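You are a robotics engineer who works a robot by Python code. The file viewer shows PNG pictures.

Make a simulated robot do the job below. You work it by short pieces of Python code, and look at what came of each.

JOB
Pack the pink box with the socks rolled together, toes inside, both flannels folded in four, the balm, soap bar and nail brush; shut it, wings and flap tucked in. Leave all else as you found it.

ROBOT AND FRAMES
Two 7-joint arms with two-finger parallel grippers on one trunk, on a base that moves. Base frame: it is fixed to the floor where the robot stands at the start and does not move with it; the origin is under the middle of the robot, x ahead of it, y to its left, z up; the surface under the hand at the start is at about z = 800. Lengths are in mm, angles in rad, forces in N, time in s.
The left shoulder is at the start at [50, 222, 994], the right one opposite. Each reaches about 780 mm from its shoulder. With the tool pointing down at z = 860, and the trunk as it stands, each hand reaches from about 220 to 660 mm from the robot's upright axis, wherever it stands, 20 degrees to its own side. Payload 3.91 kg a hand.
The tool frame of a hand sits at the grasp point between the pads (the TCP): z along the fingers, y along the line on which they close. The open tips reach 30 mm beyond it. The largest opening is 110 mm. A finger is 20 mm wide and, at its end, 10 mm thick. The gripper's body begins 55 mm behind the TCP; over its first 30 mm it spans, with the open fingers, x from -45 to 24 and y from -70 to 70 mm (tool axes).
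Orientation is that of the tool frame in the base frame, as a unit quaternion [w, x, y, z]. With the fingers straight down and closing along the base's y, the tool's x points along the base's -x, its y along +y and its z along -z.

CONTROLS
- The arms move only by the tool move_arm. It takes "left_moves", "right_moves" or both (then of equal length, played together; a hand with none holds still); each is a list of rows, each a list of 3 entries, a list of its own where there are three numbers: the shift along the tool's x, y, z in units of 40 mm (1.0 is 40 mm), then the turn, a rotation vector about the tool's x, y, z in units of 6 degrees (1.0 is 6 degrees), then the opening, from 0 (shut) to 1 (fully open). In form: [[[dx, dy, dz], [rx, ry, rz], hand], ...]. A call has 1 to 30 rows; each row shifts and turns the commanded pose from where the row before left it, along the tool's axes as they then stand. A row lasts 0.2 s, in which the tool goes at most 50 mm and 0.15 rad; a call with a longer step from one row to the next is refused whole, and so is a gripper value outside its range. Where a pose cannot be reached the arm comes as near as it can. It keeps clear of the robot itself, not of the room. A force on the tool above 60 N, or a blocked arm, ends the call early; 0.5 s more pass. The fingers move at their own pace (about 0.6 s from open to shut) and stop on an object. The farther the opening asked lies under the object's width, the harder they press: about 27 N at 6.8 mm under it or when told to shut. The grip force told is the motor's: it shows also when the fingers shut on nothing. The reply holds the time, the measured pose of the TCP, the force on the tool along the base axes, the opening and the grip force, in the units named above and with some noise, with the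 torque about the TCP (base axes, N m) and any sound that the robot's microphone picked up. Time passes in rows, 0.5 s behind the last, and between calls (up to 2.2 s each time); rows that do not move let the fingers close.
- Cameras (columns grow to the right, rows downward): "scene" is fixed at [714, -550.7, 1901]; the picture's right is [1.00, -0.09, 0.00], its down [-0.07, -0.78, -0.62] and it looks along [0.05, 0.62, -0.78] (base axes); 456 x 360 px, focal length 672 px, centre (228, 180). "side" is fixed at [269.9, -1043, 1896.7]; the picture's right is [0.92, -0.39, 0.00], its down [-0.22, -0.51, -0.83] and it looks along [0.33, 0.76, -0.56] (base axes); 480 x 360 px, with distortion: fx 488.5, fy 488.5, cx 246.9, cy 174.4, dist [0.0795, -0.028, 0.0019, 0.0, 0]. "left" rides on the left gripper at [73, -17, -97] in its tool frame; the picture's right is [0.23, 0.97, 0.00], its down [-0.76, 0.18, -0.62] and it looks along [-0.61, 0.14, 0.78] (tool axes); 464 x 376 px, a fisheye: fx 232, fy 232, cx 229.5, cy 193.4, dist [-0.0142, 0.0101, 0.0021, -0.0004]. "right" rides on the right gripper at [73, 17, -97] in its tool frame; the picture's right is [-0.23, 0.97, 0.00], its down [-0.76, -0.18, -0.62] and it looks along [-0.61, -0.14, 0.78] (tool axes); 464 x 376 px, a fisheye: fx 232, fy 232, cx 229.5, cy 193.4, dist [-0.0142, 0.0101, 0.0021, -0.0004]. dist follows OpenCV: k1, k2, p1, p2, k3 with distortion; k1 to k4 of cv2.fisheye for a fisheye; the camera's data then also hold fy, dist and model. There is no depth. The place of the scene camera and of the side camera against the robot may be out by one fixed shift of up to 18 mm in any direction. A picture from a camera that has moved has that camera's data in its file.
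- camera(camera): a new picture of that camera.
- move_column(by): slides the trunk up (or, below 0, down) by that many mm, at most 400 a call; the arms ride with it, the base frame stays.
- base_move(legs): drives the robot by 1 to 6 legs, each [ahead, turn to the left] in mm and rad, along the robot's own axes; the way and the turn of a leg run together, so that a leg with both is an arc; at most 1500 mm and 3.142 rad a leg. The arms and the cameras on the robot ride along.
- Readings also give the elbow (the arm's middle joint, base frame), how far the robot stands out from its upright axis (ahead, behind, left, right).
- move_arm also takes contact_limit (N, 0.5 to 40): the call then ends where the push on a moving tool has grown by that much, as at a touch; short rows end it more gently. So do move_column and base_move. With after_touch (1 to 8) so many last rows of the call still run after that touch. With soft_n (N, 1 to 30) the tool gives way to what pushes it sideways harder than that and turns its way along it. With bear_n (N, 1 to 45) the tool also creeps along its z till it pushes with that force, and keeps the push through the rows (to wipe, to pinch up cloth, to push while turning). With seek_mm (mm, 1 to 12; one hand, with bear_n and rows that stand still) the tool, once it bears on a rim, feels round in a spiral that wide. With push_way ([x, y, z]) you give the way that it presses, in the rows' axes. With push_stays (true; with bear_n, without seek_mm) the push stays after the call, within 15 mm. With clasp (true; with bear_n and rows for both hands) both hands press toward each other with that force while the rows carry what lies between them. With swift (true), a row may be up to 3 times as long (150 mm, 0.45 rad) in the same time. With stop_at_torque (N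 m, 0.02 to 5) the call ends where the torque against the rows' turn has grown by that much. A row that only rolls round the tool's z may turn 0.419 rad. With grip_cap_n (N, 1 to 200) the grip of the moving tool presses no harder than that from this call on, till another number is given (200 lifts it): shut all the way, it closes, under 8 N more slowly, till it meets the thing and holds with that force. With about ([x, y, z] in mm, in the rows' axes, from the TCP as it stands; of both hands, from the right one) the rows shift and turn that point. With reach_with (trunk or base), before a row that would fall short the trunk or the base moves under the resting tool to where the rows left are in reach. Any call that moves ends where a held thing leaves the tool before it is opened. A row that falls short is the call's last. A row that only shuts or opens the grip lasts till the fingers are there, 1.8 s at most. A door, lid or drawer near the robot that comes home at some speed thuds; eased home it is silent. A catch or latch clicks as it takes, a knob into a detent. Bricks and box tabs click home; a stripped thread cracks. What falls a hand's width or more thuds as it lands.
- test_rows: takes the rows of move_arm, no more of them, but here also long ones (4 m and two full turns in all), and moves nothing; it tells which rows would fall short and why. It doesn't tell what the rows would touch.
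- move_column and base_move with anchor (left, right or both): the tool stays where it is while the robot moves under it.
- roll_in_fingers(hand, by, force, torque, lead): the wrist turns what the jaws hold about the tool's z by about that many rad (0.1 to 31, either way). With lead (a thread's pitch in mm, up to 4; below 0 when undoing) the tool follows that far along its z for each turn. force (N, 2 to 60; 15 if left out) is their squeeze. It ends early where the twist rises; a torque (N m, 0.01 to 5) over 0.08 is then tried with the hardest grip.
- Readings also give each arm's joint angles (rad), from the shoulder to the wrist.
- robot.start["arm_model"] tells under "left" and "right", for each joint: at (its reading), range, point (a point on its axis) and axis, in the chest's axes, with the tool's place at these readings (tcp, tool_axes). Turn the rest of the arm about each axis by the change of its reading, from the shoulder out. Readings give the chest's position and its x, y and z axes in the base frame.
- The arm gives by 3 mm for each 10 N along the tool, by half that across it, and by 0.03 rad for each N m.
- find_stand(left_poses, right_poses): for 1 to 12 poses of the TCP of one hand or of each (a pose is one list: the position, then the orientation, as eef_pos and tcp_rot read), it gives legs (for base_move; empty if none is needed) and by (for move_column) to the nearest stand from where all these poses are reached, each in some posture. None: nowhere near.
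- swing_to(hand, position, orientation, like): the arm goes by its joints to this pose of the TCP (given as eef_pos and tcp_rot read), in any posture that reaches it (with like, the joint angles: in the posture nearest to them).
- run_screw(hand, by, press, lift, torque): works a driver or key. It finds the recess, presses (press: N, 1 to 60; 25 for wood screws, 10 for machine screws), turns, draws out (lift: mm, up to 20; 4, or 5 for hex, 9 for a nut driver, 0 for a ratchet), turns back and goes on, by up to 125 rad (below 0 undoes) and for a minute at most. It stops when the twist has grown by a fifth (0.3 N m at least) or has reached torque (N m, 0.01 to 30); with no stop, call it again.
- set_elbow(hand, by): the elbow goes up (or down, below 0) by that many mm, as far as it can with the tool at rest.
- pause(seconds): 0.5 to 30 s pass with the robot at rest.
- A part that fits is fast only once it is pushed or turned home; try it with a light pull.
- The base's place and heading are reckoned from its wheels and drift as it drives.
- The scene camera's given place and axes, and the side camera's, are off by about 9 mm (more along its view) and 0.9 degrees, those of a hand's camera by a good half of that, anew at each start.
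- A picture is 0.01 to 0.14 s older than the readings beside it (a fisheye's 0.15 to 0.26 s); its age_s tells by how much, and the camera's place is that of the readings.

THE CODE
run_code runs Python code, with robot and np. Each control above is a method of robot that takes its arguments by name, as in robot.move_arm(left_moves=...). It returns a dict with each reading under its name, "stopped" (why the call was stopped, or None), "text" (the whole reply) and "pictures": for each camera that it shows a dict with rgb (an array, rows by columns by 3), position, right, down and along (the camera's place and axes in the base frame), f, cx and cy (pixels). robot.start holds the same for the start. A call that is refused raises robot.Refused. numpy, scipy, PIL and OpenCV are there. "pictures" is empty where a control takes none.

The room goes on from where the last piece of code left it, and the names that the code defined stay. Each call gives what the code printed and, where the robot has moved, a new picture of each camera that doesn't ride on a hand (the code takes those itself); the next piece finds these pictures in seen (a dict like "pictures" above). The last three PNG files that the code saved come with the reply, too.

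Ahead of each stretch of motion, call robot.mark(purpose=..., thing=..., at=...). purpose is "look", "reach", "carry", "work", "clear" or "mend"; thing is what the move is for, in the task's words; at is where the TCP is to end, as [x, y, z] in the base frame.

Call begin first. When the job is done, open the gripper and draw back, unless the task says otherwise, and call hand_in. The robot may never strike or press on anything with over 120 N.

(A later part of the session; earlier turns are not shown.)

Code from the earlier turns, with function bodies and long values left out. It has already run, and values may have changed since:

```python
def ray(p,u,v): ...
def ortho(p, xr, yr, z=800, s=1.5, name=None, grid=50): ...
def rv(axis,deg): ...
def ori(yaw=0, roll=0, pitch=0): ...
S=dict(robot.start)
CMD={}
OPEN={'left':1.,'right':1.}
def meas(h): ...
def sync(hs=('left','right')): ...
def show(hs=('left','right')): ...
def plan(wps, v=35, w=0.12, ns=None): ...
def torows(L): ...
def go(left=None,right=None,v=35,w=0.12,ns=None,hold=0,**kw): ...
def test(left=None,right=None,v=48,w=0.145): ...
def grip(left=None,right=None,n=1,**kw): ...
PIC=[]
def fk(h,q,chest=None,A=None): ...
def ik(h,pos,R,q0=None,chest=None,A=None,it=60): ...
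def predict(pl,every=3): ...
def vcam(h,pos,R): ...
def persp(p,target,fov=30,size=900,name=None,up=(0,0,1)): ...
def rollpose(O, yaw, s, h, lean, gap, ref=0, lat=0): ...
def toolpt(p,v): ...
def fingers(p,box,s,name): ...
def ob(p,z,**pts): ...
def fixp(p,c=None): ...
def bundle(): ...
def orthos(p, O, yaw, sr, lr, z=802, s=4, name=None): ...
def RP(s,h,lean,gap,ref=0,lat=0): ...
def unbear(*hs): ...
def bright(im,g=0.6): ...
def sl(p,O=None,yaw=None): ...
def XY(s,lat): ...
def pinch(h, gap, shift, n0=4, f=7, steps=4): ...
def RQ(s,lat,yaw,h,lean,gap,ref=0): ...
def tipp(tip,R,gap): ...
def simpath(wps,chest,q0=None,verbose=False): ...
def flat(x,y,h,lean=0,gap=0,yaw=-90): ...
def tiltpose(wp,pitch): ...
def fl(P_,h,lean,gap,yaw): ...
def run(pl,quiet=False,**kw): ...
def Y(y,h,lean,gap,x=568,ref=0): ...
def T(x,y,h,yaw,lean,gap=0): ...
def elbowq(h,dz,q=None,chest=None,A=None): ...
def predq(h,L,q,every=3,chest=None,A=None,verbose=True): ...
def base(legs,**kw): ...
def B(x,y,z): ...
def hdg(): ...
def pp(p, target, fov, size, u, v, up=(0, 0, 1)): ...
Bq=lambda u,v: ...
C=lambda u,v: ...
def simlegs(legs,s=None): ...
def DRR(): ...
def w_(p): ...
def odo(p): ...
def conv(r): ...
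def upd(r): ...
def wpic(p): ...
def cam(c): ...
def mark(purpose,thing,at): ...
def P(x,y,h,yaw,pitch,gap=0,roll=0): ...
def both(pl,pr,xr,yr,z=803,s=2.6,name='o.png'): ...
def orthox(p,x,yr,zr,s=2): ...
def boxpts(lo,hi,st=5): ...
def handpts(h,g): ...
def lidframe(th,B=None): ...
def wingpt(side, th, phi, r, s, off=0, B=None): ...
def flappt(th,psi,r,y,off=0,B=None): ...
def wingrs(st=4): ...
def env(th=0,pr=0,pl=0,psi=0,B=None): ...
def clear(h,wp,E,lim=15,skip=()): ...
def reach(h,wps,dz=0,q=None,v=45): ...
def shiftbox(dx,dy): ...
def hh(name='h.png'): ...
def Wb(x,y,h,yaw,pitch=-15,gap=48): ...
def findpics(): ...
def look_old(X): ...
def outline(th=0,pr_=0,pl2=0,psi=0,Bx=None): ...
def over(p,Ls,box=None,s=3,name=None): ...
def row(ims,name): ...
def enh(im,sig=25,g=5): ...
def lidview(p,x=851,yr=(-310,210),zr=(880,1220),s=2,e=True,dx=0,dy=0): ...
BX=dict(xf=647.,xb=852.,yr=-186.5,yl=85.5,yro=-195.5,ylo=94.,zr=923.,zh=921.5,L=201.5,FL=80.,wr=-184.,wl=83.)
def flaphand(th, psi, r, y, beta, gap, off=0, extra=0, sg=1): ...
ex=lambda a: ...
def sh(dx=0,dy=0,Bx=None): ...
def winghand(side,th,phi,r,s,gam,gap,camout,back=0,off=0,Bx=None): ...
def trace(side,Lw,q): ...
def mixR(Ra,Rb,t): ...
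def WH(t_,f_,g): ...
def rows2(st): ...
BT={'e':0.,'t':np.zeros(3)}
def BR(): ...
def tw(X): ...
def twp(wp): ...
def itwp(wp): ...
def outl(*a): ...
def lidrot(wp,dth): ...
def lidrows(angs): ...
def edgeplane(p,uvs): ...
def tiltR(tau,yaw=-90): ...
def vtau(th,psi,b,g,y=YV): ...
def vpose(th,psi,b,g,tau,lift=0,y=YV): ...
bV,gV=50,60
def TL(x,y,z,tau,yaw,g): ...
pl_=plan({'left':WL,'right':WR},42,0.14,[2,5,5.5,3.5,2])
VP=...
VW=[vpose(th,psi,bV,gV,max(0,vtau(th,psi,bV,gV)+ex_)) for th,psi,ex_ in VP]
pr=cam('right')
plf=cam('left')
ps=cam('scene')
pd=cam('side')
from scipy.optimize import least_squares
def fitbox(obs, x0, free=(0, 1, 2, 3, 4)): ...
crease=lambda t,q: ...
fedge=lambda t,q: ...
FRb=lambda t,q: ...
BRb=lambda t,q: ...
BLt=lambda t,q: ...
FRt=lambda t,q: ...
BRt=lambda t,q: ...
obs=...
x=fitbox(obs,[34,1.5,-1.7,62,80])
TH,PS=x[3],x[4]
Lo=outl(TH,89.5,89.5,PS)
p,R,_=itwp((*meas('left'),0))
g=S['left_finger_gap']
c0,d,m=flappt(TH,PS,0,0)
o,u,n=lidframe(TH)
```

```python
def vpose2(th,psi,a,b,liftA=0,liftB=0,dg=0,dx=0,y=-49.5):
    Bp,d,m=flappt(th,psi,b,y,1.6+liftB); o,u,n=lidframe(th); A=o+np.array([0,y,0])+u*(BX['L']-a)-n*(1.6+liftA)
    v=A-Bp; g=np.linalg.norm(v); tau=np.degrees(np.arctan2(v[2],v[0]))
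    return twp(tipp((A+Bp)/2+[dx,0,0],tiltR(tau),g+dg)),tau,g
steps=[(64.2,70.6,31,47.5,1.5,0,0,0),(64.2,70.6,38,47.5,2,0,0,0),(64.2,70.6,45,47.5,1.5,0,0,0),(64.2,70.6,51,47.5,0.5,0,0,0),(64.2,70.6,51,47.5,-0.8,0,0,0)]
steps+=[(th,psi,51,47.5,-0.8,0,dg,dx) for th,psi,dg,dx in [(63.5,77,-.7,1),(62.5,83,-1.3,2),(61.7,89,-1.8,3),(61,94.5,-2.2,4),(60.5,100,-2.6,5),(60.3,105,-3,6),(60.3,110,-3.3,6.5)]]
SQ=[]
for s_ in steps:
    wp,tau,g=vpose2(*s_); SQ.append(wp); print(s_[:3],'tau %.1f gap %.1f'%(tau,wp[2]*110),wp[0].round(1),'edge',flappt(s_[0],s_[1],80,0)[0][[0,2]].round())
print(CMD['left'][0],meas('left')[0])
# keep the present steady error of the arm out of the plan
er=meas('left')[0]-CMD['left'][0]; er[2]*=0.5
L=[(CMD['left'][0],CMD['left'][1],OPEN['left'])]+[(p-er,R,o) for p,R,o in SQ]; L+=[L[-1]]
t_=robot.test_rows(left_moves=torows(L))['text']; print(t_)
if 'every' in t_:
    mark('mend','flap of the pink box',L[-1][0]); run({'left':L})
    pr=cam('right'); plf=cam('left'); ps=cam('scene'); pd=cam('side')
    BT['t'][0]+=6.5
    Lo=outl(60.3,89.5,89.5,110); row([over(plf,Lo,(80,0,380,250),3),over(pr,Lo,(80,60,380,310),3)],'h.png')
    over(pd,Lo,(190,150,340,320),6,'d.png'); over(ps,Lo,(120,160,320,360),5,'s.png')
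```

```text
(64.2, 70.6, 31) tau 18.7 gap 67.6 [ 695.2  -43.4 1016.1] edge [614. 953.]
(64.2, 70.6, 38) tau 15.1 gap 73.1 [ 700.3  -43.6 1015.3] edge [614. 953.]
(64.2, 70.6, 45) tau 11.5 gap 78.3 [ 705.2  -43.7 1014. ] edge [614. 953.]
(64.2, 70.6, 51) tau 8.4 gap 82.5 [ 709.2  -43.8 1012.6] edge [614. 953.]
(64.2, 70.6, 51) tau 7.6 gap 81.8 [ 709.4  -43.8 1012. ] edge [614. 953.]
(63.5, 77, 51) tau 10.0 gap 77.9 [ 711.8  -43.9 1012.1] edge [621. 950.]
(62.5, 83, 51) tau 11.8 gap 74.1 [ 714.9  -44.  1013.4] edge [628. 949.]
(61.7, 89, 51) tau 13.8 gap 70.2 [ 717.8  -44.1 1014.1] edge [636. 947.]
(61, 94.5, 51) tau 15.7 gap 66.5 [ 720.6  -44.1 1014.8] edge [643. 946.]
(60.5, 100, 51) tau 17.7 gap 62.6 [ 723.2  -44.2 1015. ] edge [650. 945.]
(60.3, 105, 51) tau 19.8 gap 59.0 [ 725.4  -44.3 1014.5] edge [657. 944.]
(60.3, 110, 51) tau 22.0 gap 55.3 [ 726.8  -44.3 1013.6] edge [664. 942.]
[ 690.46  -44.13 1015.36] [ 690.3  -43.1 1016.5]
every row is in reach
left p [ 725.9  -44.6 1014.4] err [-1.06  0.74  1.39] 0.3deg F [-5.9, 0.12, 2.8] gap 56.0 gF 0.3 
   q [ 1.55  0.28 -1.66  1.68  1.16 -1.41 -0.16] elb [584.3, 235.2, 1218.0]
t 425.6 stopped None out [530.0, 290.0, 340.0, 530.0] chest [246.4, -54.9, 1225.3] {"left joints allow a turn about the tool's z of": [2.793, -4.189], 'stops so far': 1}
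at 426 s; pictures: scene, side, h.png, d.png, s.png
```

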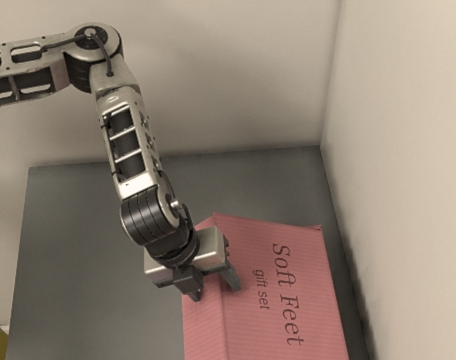

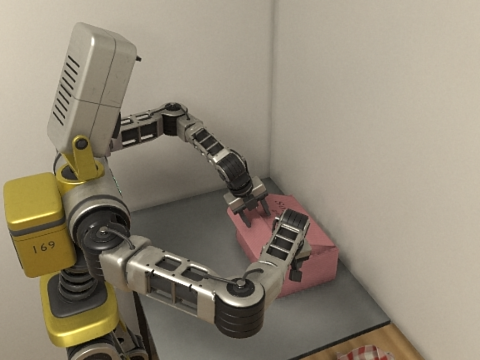

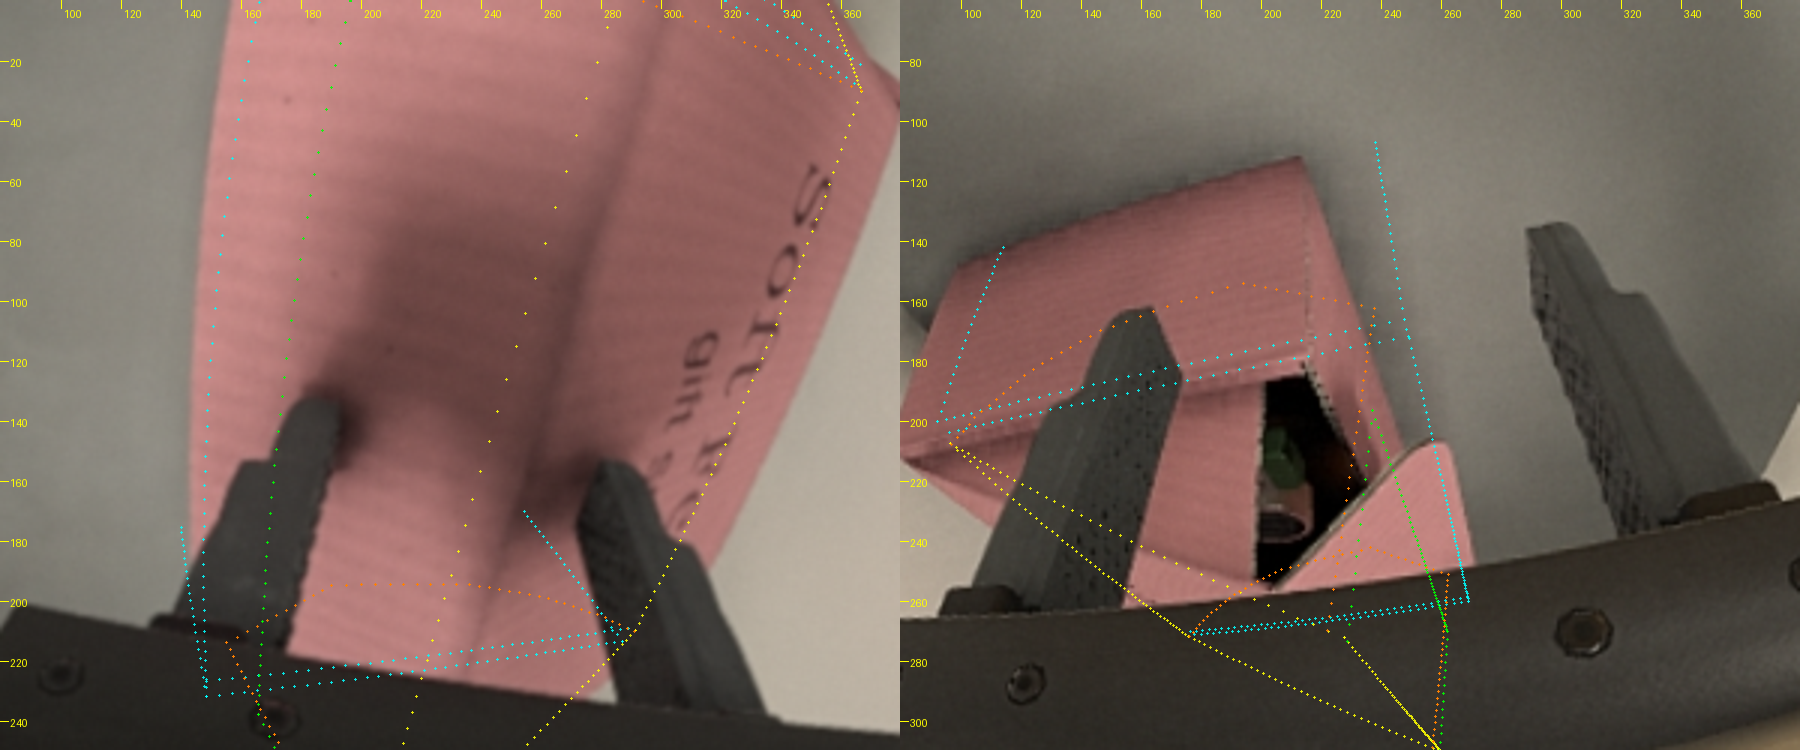

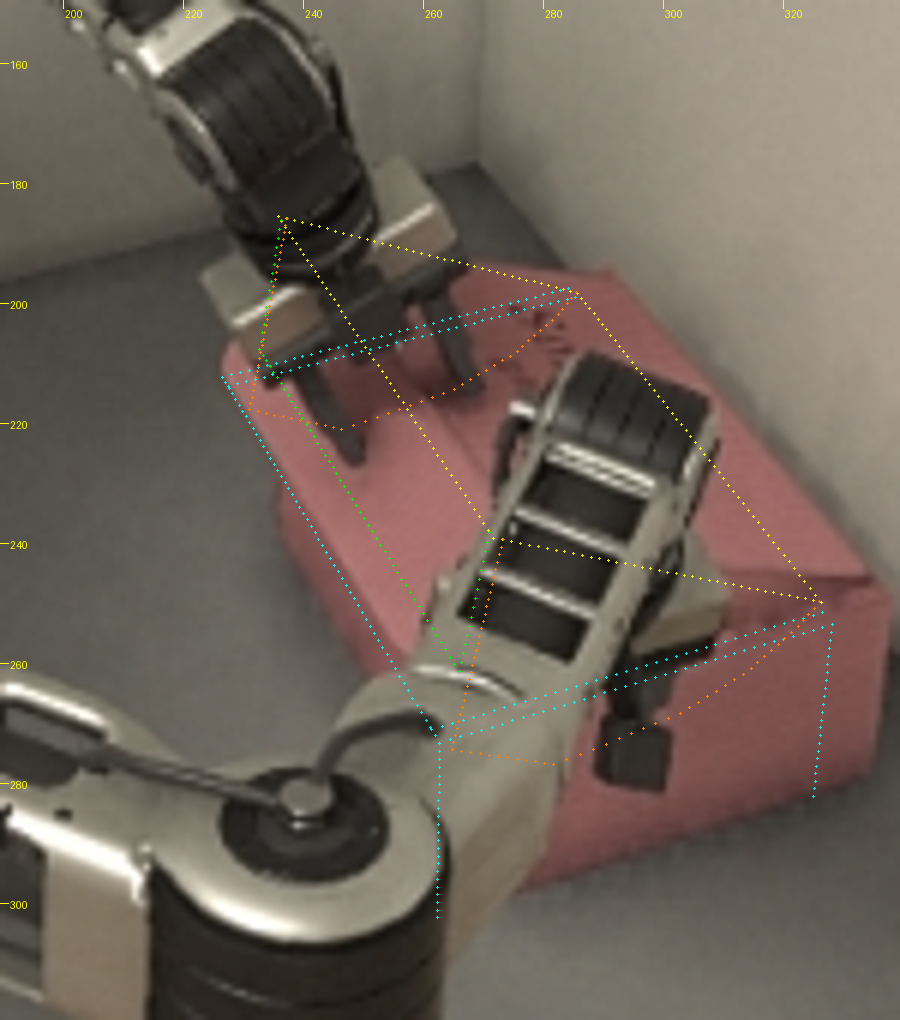

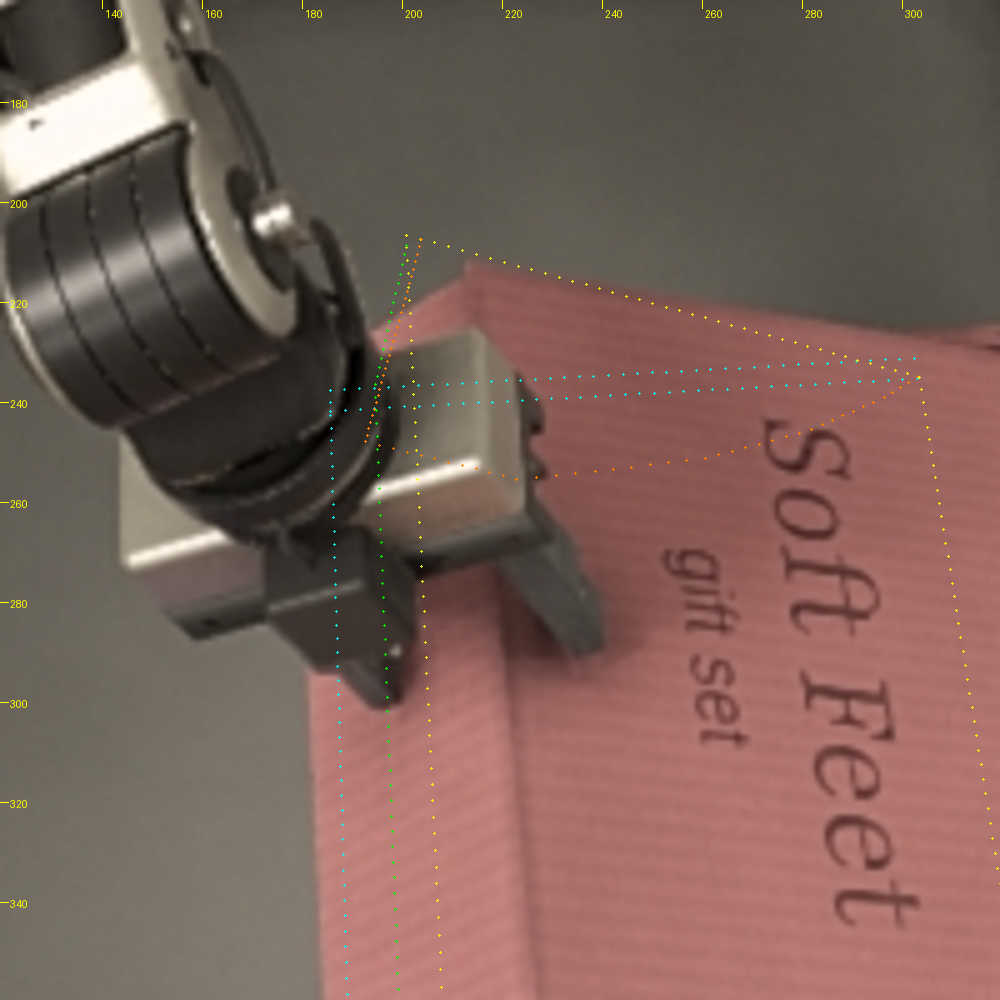

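```python
obs=[(pr,FRb,213,111.5),(pr,BRb,99.5,147.5),(pr,FRt,215.5,175),(pd,BRb,334.5,278.5),(pd,BRt,338,249),(ps,BLt,321.5,224.5),
     (ps,crease,213.5,220),(ps,crease,226,355),(ps,fedge,181.3,300),(ps,fedge,183.7,355),(plf,fedge,157,3),(plf,fedge,143,140),(plf,crease,298,20),(plf,crease,238,200),(pr,fedge,263,212),(pr,fedge,270,243)]
x=fitbox(obs,[68,1,-1.7,64,68]); TH,PS=x[3],x[4]
Lo=outl(TH,89.5,89.5,PS); row([over(plf,Lo,(80,0,420,250),3),over(pr,Lo,(60,60,340,310),3)],'h.png')
row([over(pd,Lo,(200,160,370,320),5),over(ps,Lo,(160,160,380,360),4)],'d.png')
def tips_rel(th,psi):
    p,R,_=itwp((*meas('left'),0)); g=S['left_finger_gap']; c0,d,m=flappt(th,psi,0,0); o,u,n=lidframe(th)
    for sg,nm in ((-1,'front'),(1,'rear')):
        X=p+30*R[:,2]+sg*g/2*R[:,1]; print(nm,X.round(1),'flap r,off',round((X-c0)@d,1),round((X-c0)@m,1),'lid a,off',round(BX['L']-(X-o)@u,1),round(-(X-o)@n,1))
    print('edge',flappt(th,psi,80,0)[0].round(1))
tips_rel(TH,PS)
cand=[i for i in range(len(PIC)-50,len(PIC)) if PIC[i]['rgb'].shape[0]==376 and PIC[i]['position'][0]>800 and PIC[i]['position'][1]<-100]
print([(i,PIC[i]['position'].round()) for i in cand])
row([ortho(PIC[i],(900,1040),(-380,0),800.5,2.4,None,20) for i in cand[:2]],'o.png')
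```

```text
[73.1  1.5 -0.9 66.5 64.5] res [-0.6 -2.5 -1.6 -0.4  1.8  0.7 -2.5 -0.  -0.8  1.   0.9  1.3 -1.8  3.4  1.8  2.1 -1.8 -0.7 -0.7  2.2 -0.2  0.3  0.6  0.2  1.3 -2.1 -0.3 -0.7]
front [635.8 -48.8 976.2] flap r,off 40.8 1.7 lid a,off -19.0 -36.2
rear [687.8 -49.5 996.9] flap r,off -12.0 -16.9 lid a,off 20.4 3.6
edge [607.4   0.  949.2]
[(216, array([ 871., -251., 1270.])), (228, array([ 866., -254., 1195.])), (232, array([ 861., -254., 1196.]))]
at 426 s; pictures: h.png, d.png, o.png
```

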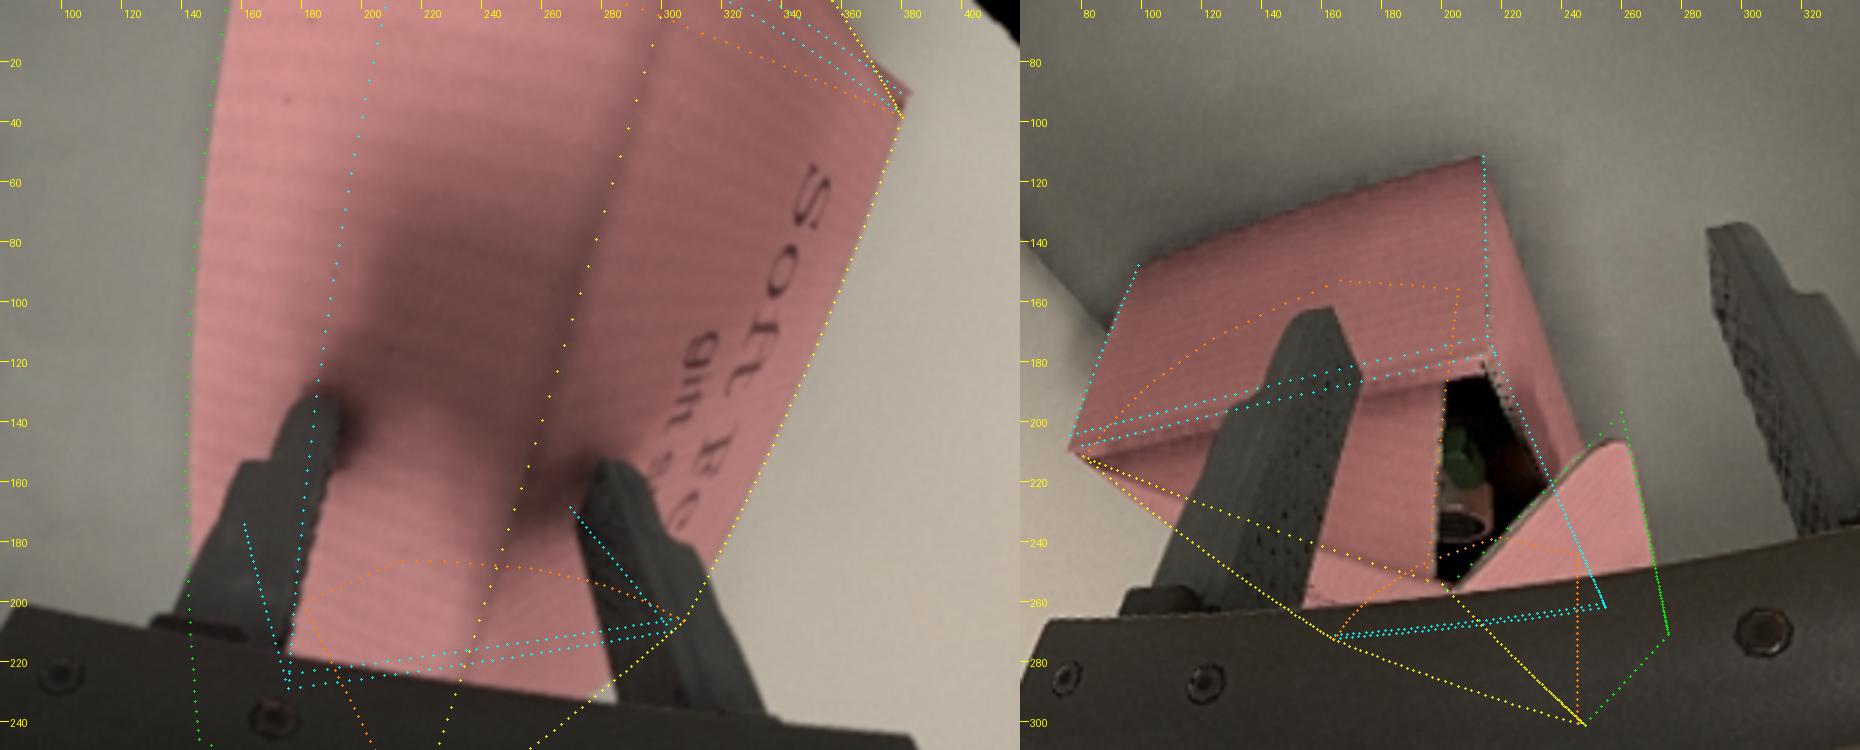

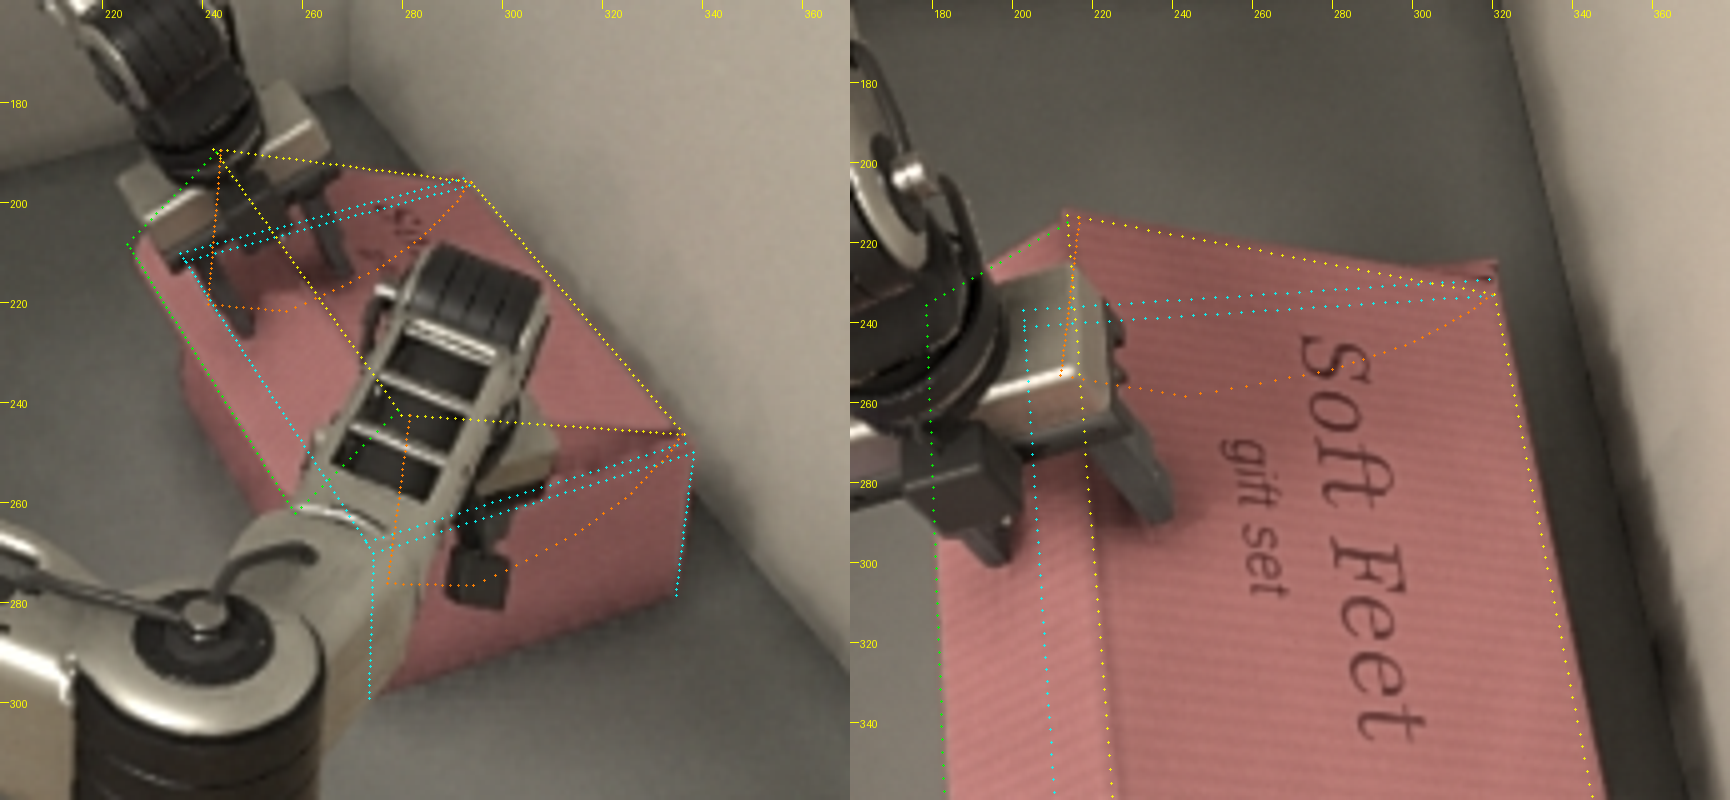

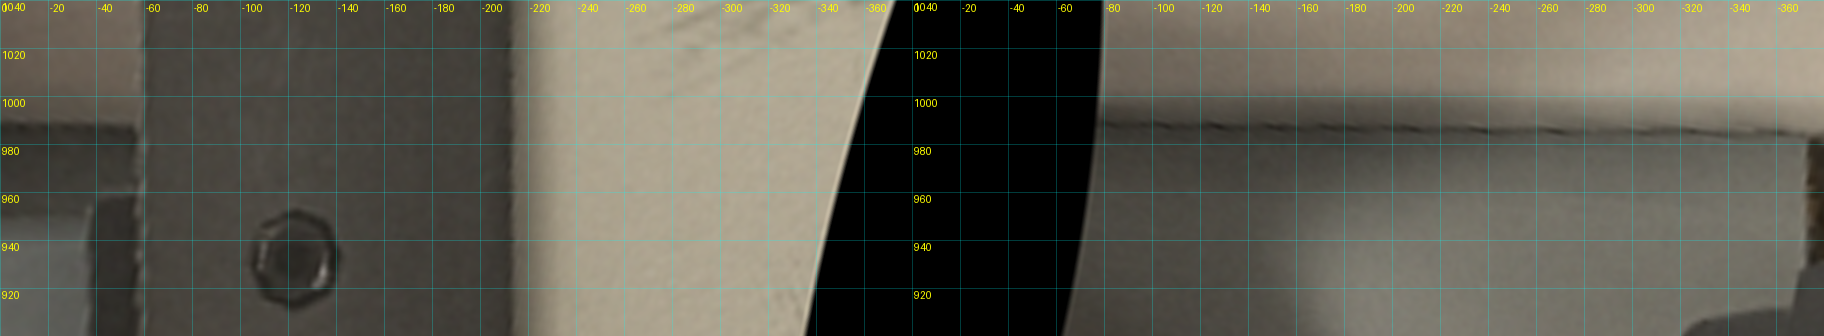

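```python
def hookpose(tau=29,lean=14,e=13,y=-128,gapx=2,back=0,g=10):
    R=tiltR(tau,-180); 
    Rl=R@rv([1,0,0],lean)
    if Rl[1,2]<0: Rl=R@rv([1,0,0],-lean)
    H=np.array([BX['xb']+1.5+gapx,y,923.5]); tip=H+R[:,2]*e+R[:,0]*10
    return twp(tipp(tip-Rl[:,2]*back,Rl,g))
HK=hookpose(); print(HK[0],HK[1][:,2],HK[0]+30*HK[1][:,2])
pR,RRm=CMD['right']
WR=[tipp((790,-258,1000),mixR(RRm,HK[1],.42),44),tipp((880,-190,985),mixR(RRm,HK[1],.88),14),hookpose(back=38,gapx=4),HK]
pl_=plan({'right':WR},40,0.14,[5,5.5,2.5,2.5]); print(len(pl_['right']))
E1=env(TH,89.5,89.5,PS)
def cl(h,wp,E,lim):
    out=[c for c in clear(h,itwp(wp),E,lim) if 'WALL' not in c]
    X=np.concatenate([Pn@wp[1].T+wp[0] for Pn in handpts(h,wp[2]*110).values()])
    if 990-X[:,0].max()<lim+10: out.append('roomwall %.0f'%(990-X[:,0].max()))
    return out
print([(i,c_) for i,wp in enumerate(pl_['right']) for c_ in [cl('right',wp,E1,15)] if c_])
print('at 62:',cl('right',HK,env(62,89.5,89.5,100),15))
predq('right',pl_['right'],np.array(S['right_joint angles']),every=4)
print(robot.test_rows(right_moves=torows(pl_['right']))['text'])
```

```text
[ 930.85 -133.86  942.44] [ 0.47  0.23 -0.85] [ 945.07 -126.81  916.98]
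17
[(14, ['f+/back 12', 'f+/lid 11', 'f-/lid 14', 'roomwall 18']), (15, ['f+/back 5', 'f+/lid 7', 'f-/back 6', 'f-/lid 7', 'roomwall 11']), (16, ['f+/back 2', 'f+/lid 4', 'f-/back 2', 'f-/lid 4', 'roomwall 7'])]
at 62: ['f+/back 2', 'f+/lid 4', 'f-/back 2', 'f-/lid 4', 'block/lid 10', 'roomwall 7']
right 0 q [ 1.6   1.01 -1.72  1.79 -1.4   1.26  2.36] e 0.000 elb [ 479. -514. 1228.] wr [ 692. -323. 1193.]
right 4 q [ 1.63  0.84 -1.7   1.6  -1.52  1.26  1.84] e 0.000 elb [ 515. -482. 1236.] wr [ 735. -297. 1213.]
right 8 q [ 1.61  0.7  -1.71  1.46 -1.66  1.12  1.34] e 0.000 elb [ 542. -450. 1232.] wr [ 763. -266. 1201.]
right 12 q [ 1.52  0.45 -1.71  1.15 -1.72  0.91  0.86] e 0.000 elb [ 578. -383. 1209.] wr [ 805. -210. 1162.]
right 16 q [ 1.38  0.19 -1.67  0.71 -1.65  0.79  0.53] e 0.000 elb [ 591. -308. 1169.] wr [ 841. -178. 1104.]
  worst 0.000 elb min [ 479. -514. 1169.] max [ 591. -308. 1236.] qmin [ 1.38  0.19 -1.72  0.71 -1.73  0.79  0.53] qmax [ 1.63  1.01 -1.67  1.79 -1.4   1.28  2.36]
every row is in reach
at 426 s; pictures: scene, side
```

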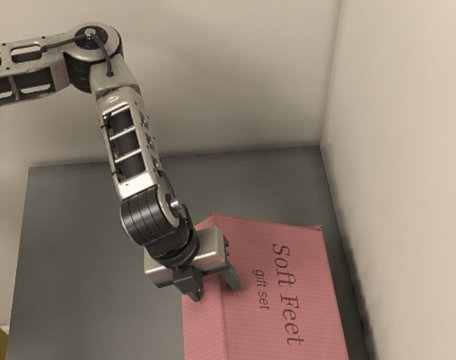

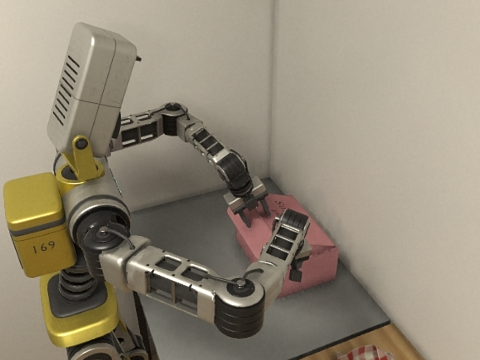

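```python
HK=hookpose(32,gapx=1)
WR=[tipp((790,-258,1000),mixR(RRm,HK[1],.42),44),tipp((880,-190,985),mixR(RRm,HK[1],.88),14),hookpose(32,back=36,gapx=7),hookpose(32,back=6,gapx=6),HK]
pl_=plan({'right':WR},40,0.14,[5,5.5,2.5,2,1]); print(len(pl_['right']))
print([(i,c_) for i,wp in enumerate(pl_['right']) for c_ in [cl('right',wp,E1,12)] if c_]); print('at 62:',cl('right',HK,env(62,89.5,89.5,100),15))
t_=robot.test_rows(right_moves=torows(pl_['right']))['text']; print(t_)
if 'every' in t_:
    mark('mend','pink box',HK[0]); run(pl_); show(['left'])
    pr=cam('right'); plf=cam('left'); ps=cam('scene'); pd=cam('side')
    Lo=outl(TH,89.5,89.5,PS); row([over(plf,Lo,(80,0,420,250),3),over(pr,Lo,(60,0,400,250),3)],'h.png')
    row([over(pd,Lo,(200,150,380,320),5),over(ps,Lo,(160,160,420,360),4)],'d.png')
```

```text
18
[(15, ['f+/back 7', 'f+/lid 9', 'f-/back 8', 'f-/lid 9', 'roomwall 18']), (16, ['f+/back 6', 'f+/lid 7', 'f-/back 6', 'f-/lid 7', 'roomwall 14']), (17, ['f+/back 2', 'f+/lid 3', 'f-/back 2', 'f-/lid 3', 'block/lid 11', 'roomwall 16'])]
at 62: ['f+/back 2', 'f+/lid 3', 'f-/back 2', 'f-/lid 3', 'block/lid 6', 'roomwall 16']
every row is in reach
right p [ 927.4 -132.1  941.9] err [-1.46  1.73 -0.56] 0.6deg F [-0.65, 1.32, -0.1] gap 10.0 gF 0.1 
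   q [ 1.4   0.23 -1.71  0.82 -1.73  0.74  0.63] elb [589.9, -321.4, 1168.0]
t 429.9 stopped None out [710.0, 290.0, 340.0, 340.0] chest [246.6, -54.9, 1221.6] {"right joints allow a turn about the tool's z of": [2.443, -3.665], 'stops so far': 1}
left p [ 726.   -44.7 1014.3] err [-0.96  0.64  1.29] 0.4deg F [-4.54, -1.13, 2.6] gap 56.0 gF 0.4 
   q [ 1.57  0.28 -1.67  1.68  1.19 -1.4  -0.16] elb [584.3, 235.2, 1220.0]
t 429.9 stopped None out [710.0, 290.0, 340.0, 340.0] chest [246.6, -54.9, 1221.6] {"right joints allow a turn about the tool's z of": [2.443, -3.665], 'stops so far': 1}
at 430 s; pictures: scene, side, d.png
```

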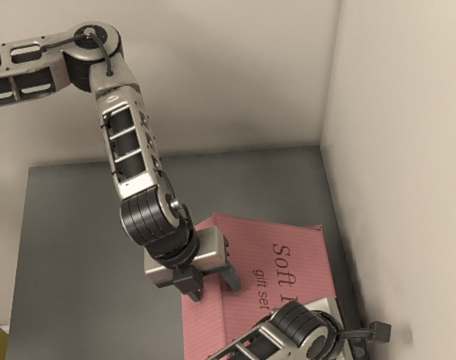

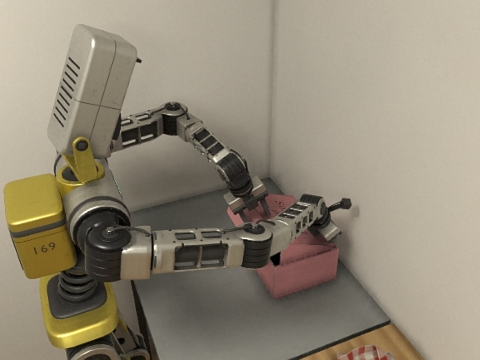

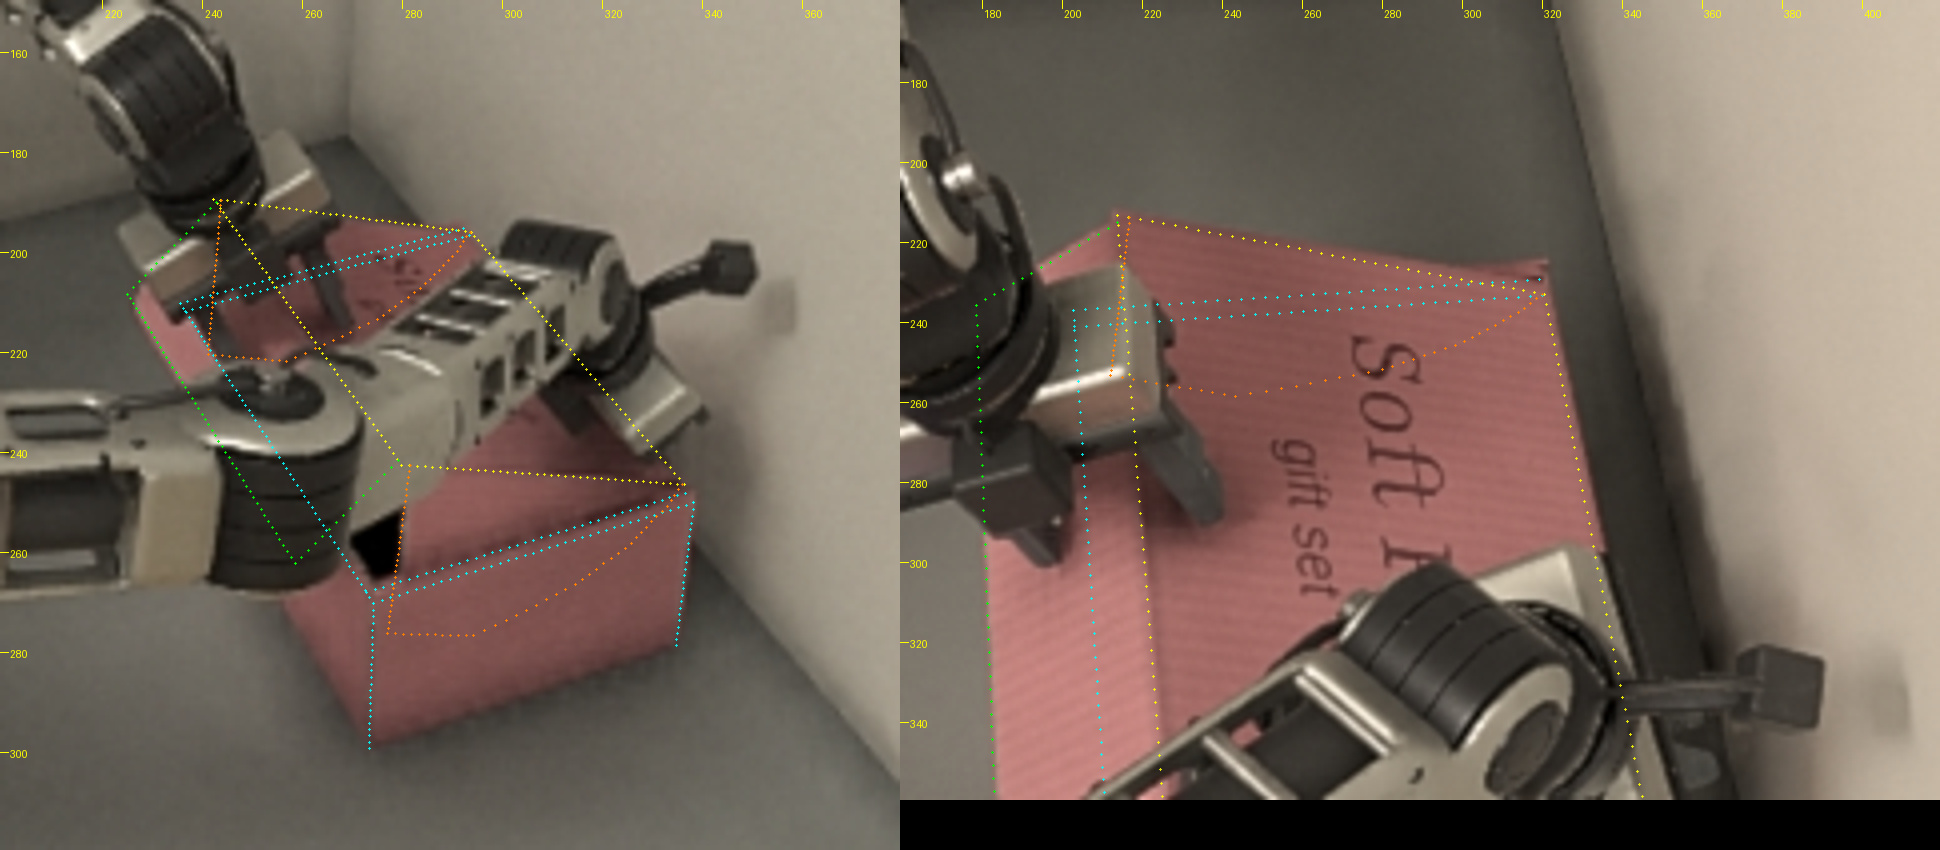

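```python
row([over(plf,Lo,(80,0,420,250),2),over(pr,Lo,(60,0,400,250),3)],'h.png')
bV,gV=42,56
VP=[(65.3,72,2.5),(63.8,80,2.5),(62.7,88,2),(62.2,96,1.5),(62.1,104,.5),(62.3,109,0),(62.8,113,-1)]
VW=[]
for th,psi,ex_ in VP:
    tau=vtau(th,psi,bV,gV)+ex_; VW.append(vpose(th,psi,bV,gV,tau,y=-49)); print(th,psi,'tau %.1f'%tau,VW[-1][0].round(1),'edge',flappt(th,psi,80,0)[0][[0,2]].round())
print(meas('left')[0],CMD['left'][0])
```

```text
65.3 72 tau 24.7 [ 728.   -44.6 1014.7] edge [615. 947.]
63.8 80 tau 25.7 [ 733.2  -44.6 1016.6] edge [624. 946.]
62.7 88 tau 25.4 [ 739.3  -44.7 1017.1] edge [634. 944.]
62.2 96 tau 24.4 [ 745.7  -44.8 1015.9] edge [645. 941.]
62.1 104 tau 22.0 [ 753.   -44.9 1013.6] edge [655. 938.]
62.3 109 tau 20.2 [ 757.5  -45.  1011.7] edge [662. 936.]
62.8 113 tau 18.3 [ 761.2  -45.1 1009.1] edge [667. 934.]
[ 726.   -44.7 1014.3] [ 726.96  -45.34 1013.01]
at 430 s; pictures: h.png
```

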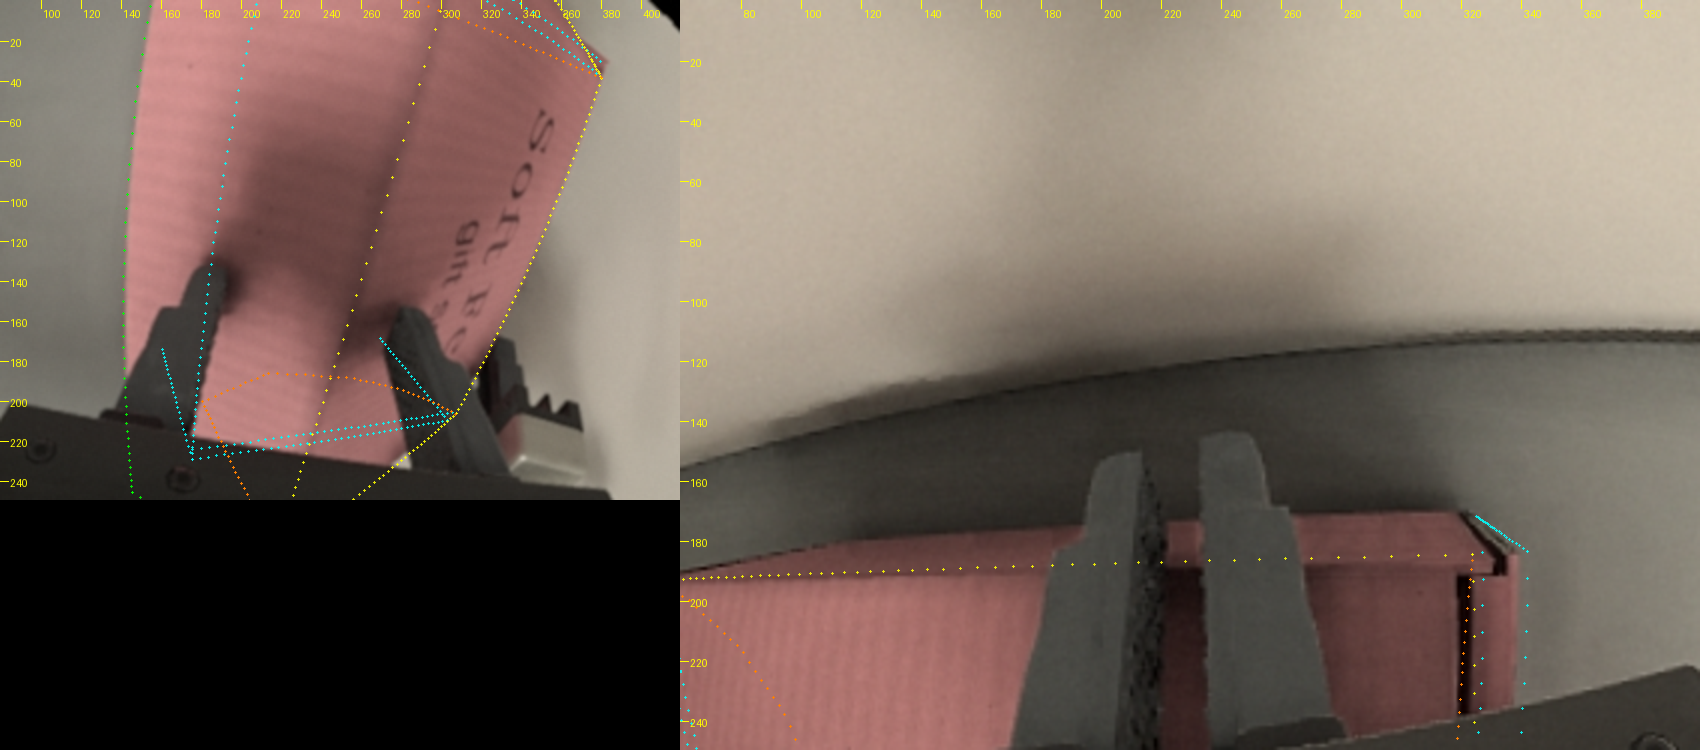

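```python
VW=[(p+[2.5*min(1,(i+1)/4),0,-0.5],R,o) for i,(p,R,o) in enumerate(VW)]
mark('work','flap of the pink box',VW[-1][0])
go(left=VW,ns=[1]*7,contact_limit=13); show(['right'])
pr=cam('right'); plf=cam('left'); ps=cam('scene'); pd=cam('side')
Lo=outl(62.8,89.5,89.5,112); row([over(plf,Lo,(80,0,420,250),3),over(pr,Lo,(60,100,400,250),2)],'h.png')
row([over(pd,Lo,(200,150,380,320),5),over(ps,Lo,(160,160,380,360),4)],'d.png')
```

```text
left p [ 761.4  -43.7 1010.7] err [-2.31  1.36  2.11] 0.7deg F [-8.04, 1.9, 5.1] gap 56.4 gF 2.1 
   q [ 1.55  0.23 -1.64  1.46  1.27 -1.39 -0.33] elb [587.7, 219.1, 1214.0]
t 432.1 stopped None out [710.0, 290.0, 330.0, 340.0] chest [246.1, -54.9, 1221.6] {"left joints allow a turn about the tool's z of": [2.618, -4.189], 'stops so far': 1}
right p [ 928.9 -133.   944. ] err [0.04 0.83 1.54] 0.4deg F [2.99, -0.31, 2.2] gap 9.6 gF 0.0 
   q [ 1.4   0.23 -1.71  0.81 -1.73  0.74  0.63] elb [589.9, -321.4, 1169.0]
t 432.1 stopped None out [710.0, 290.0, 330.0, 340.0] chest [246.1, -54.9, 1221.6] {"left joints allow a turn about the tool's z of": [2.618, -4.189], 'stops so far': 1}
at 432 s; pictures: scene, side, h.png, d.png
```

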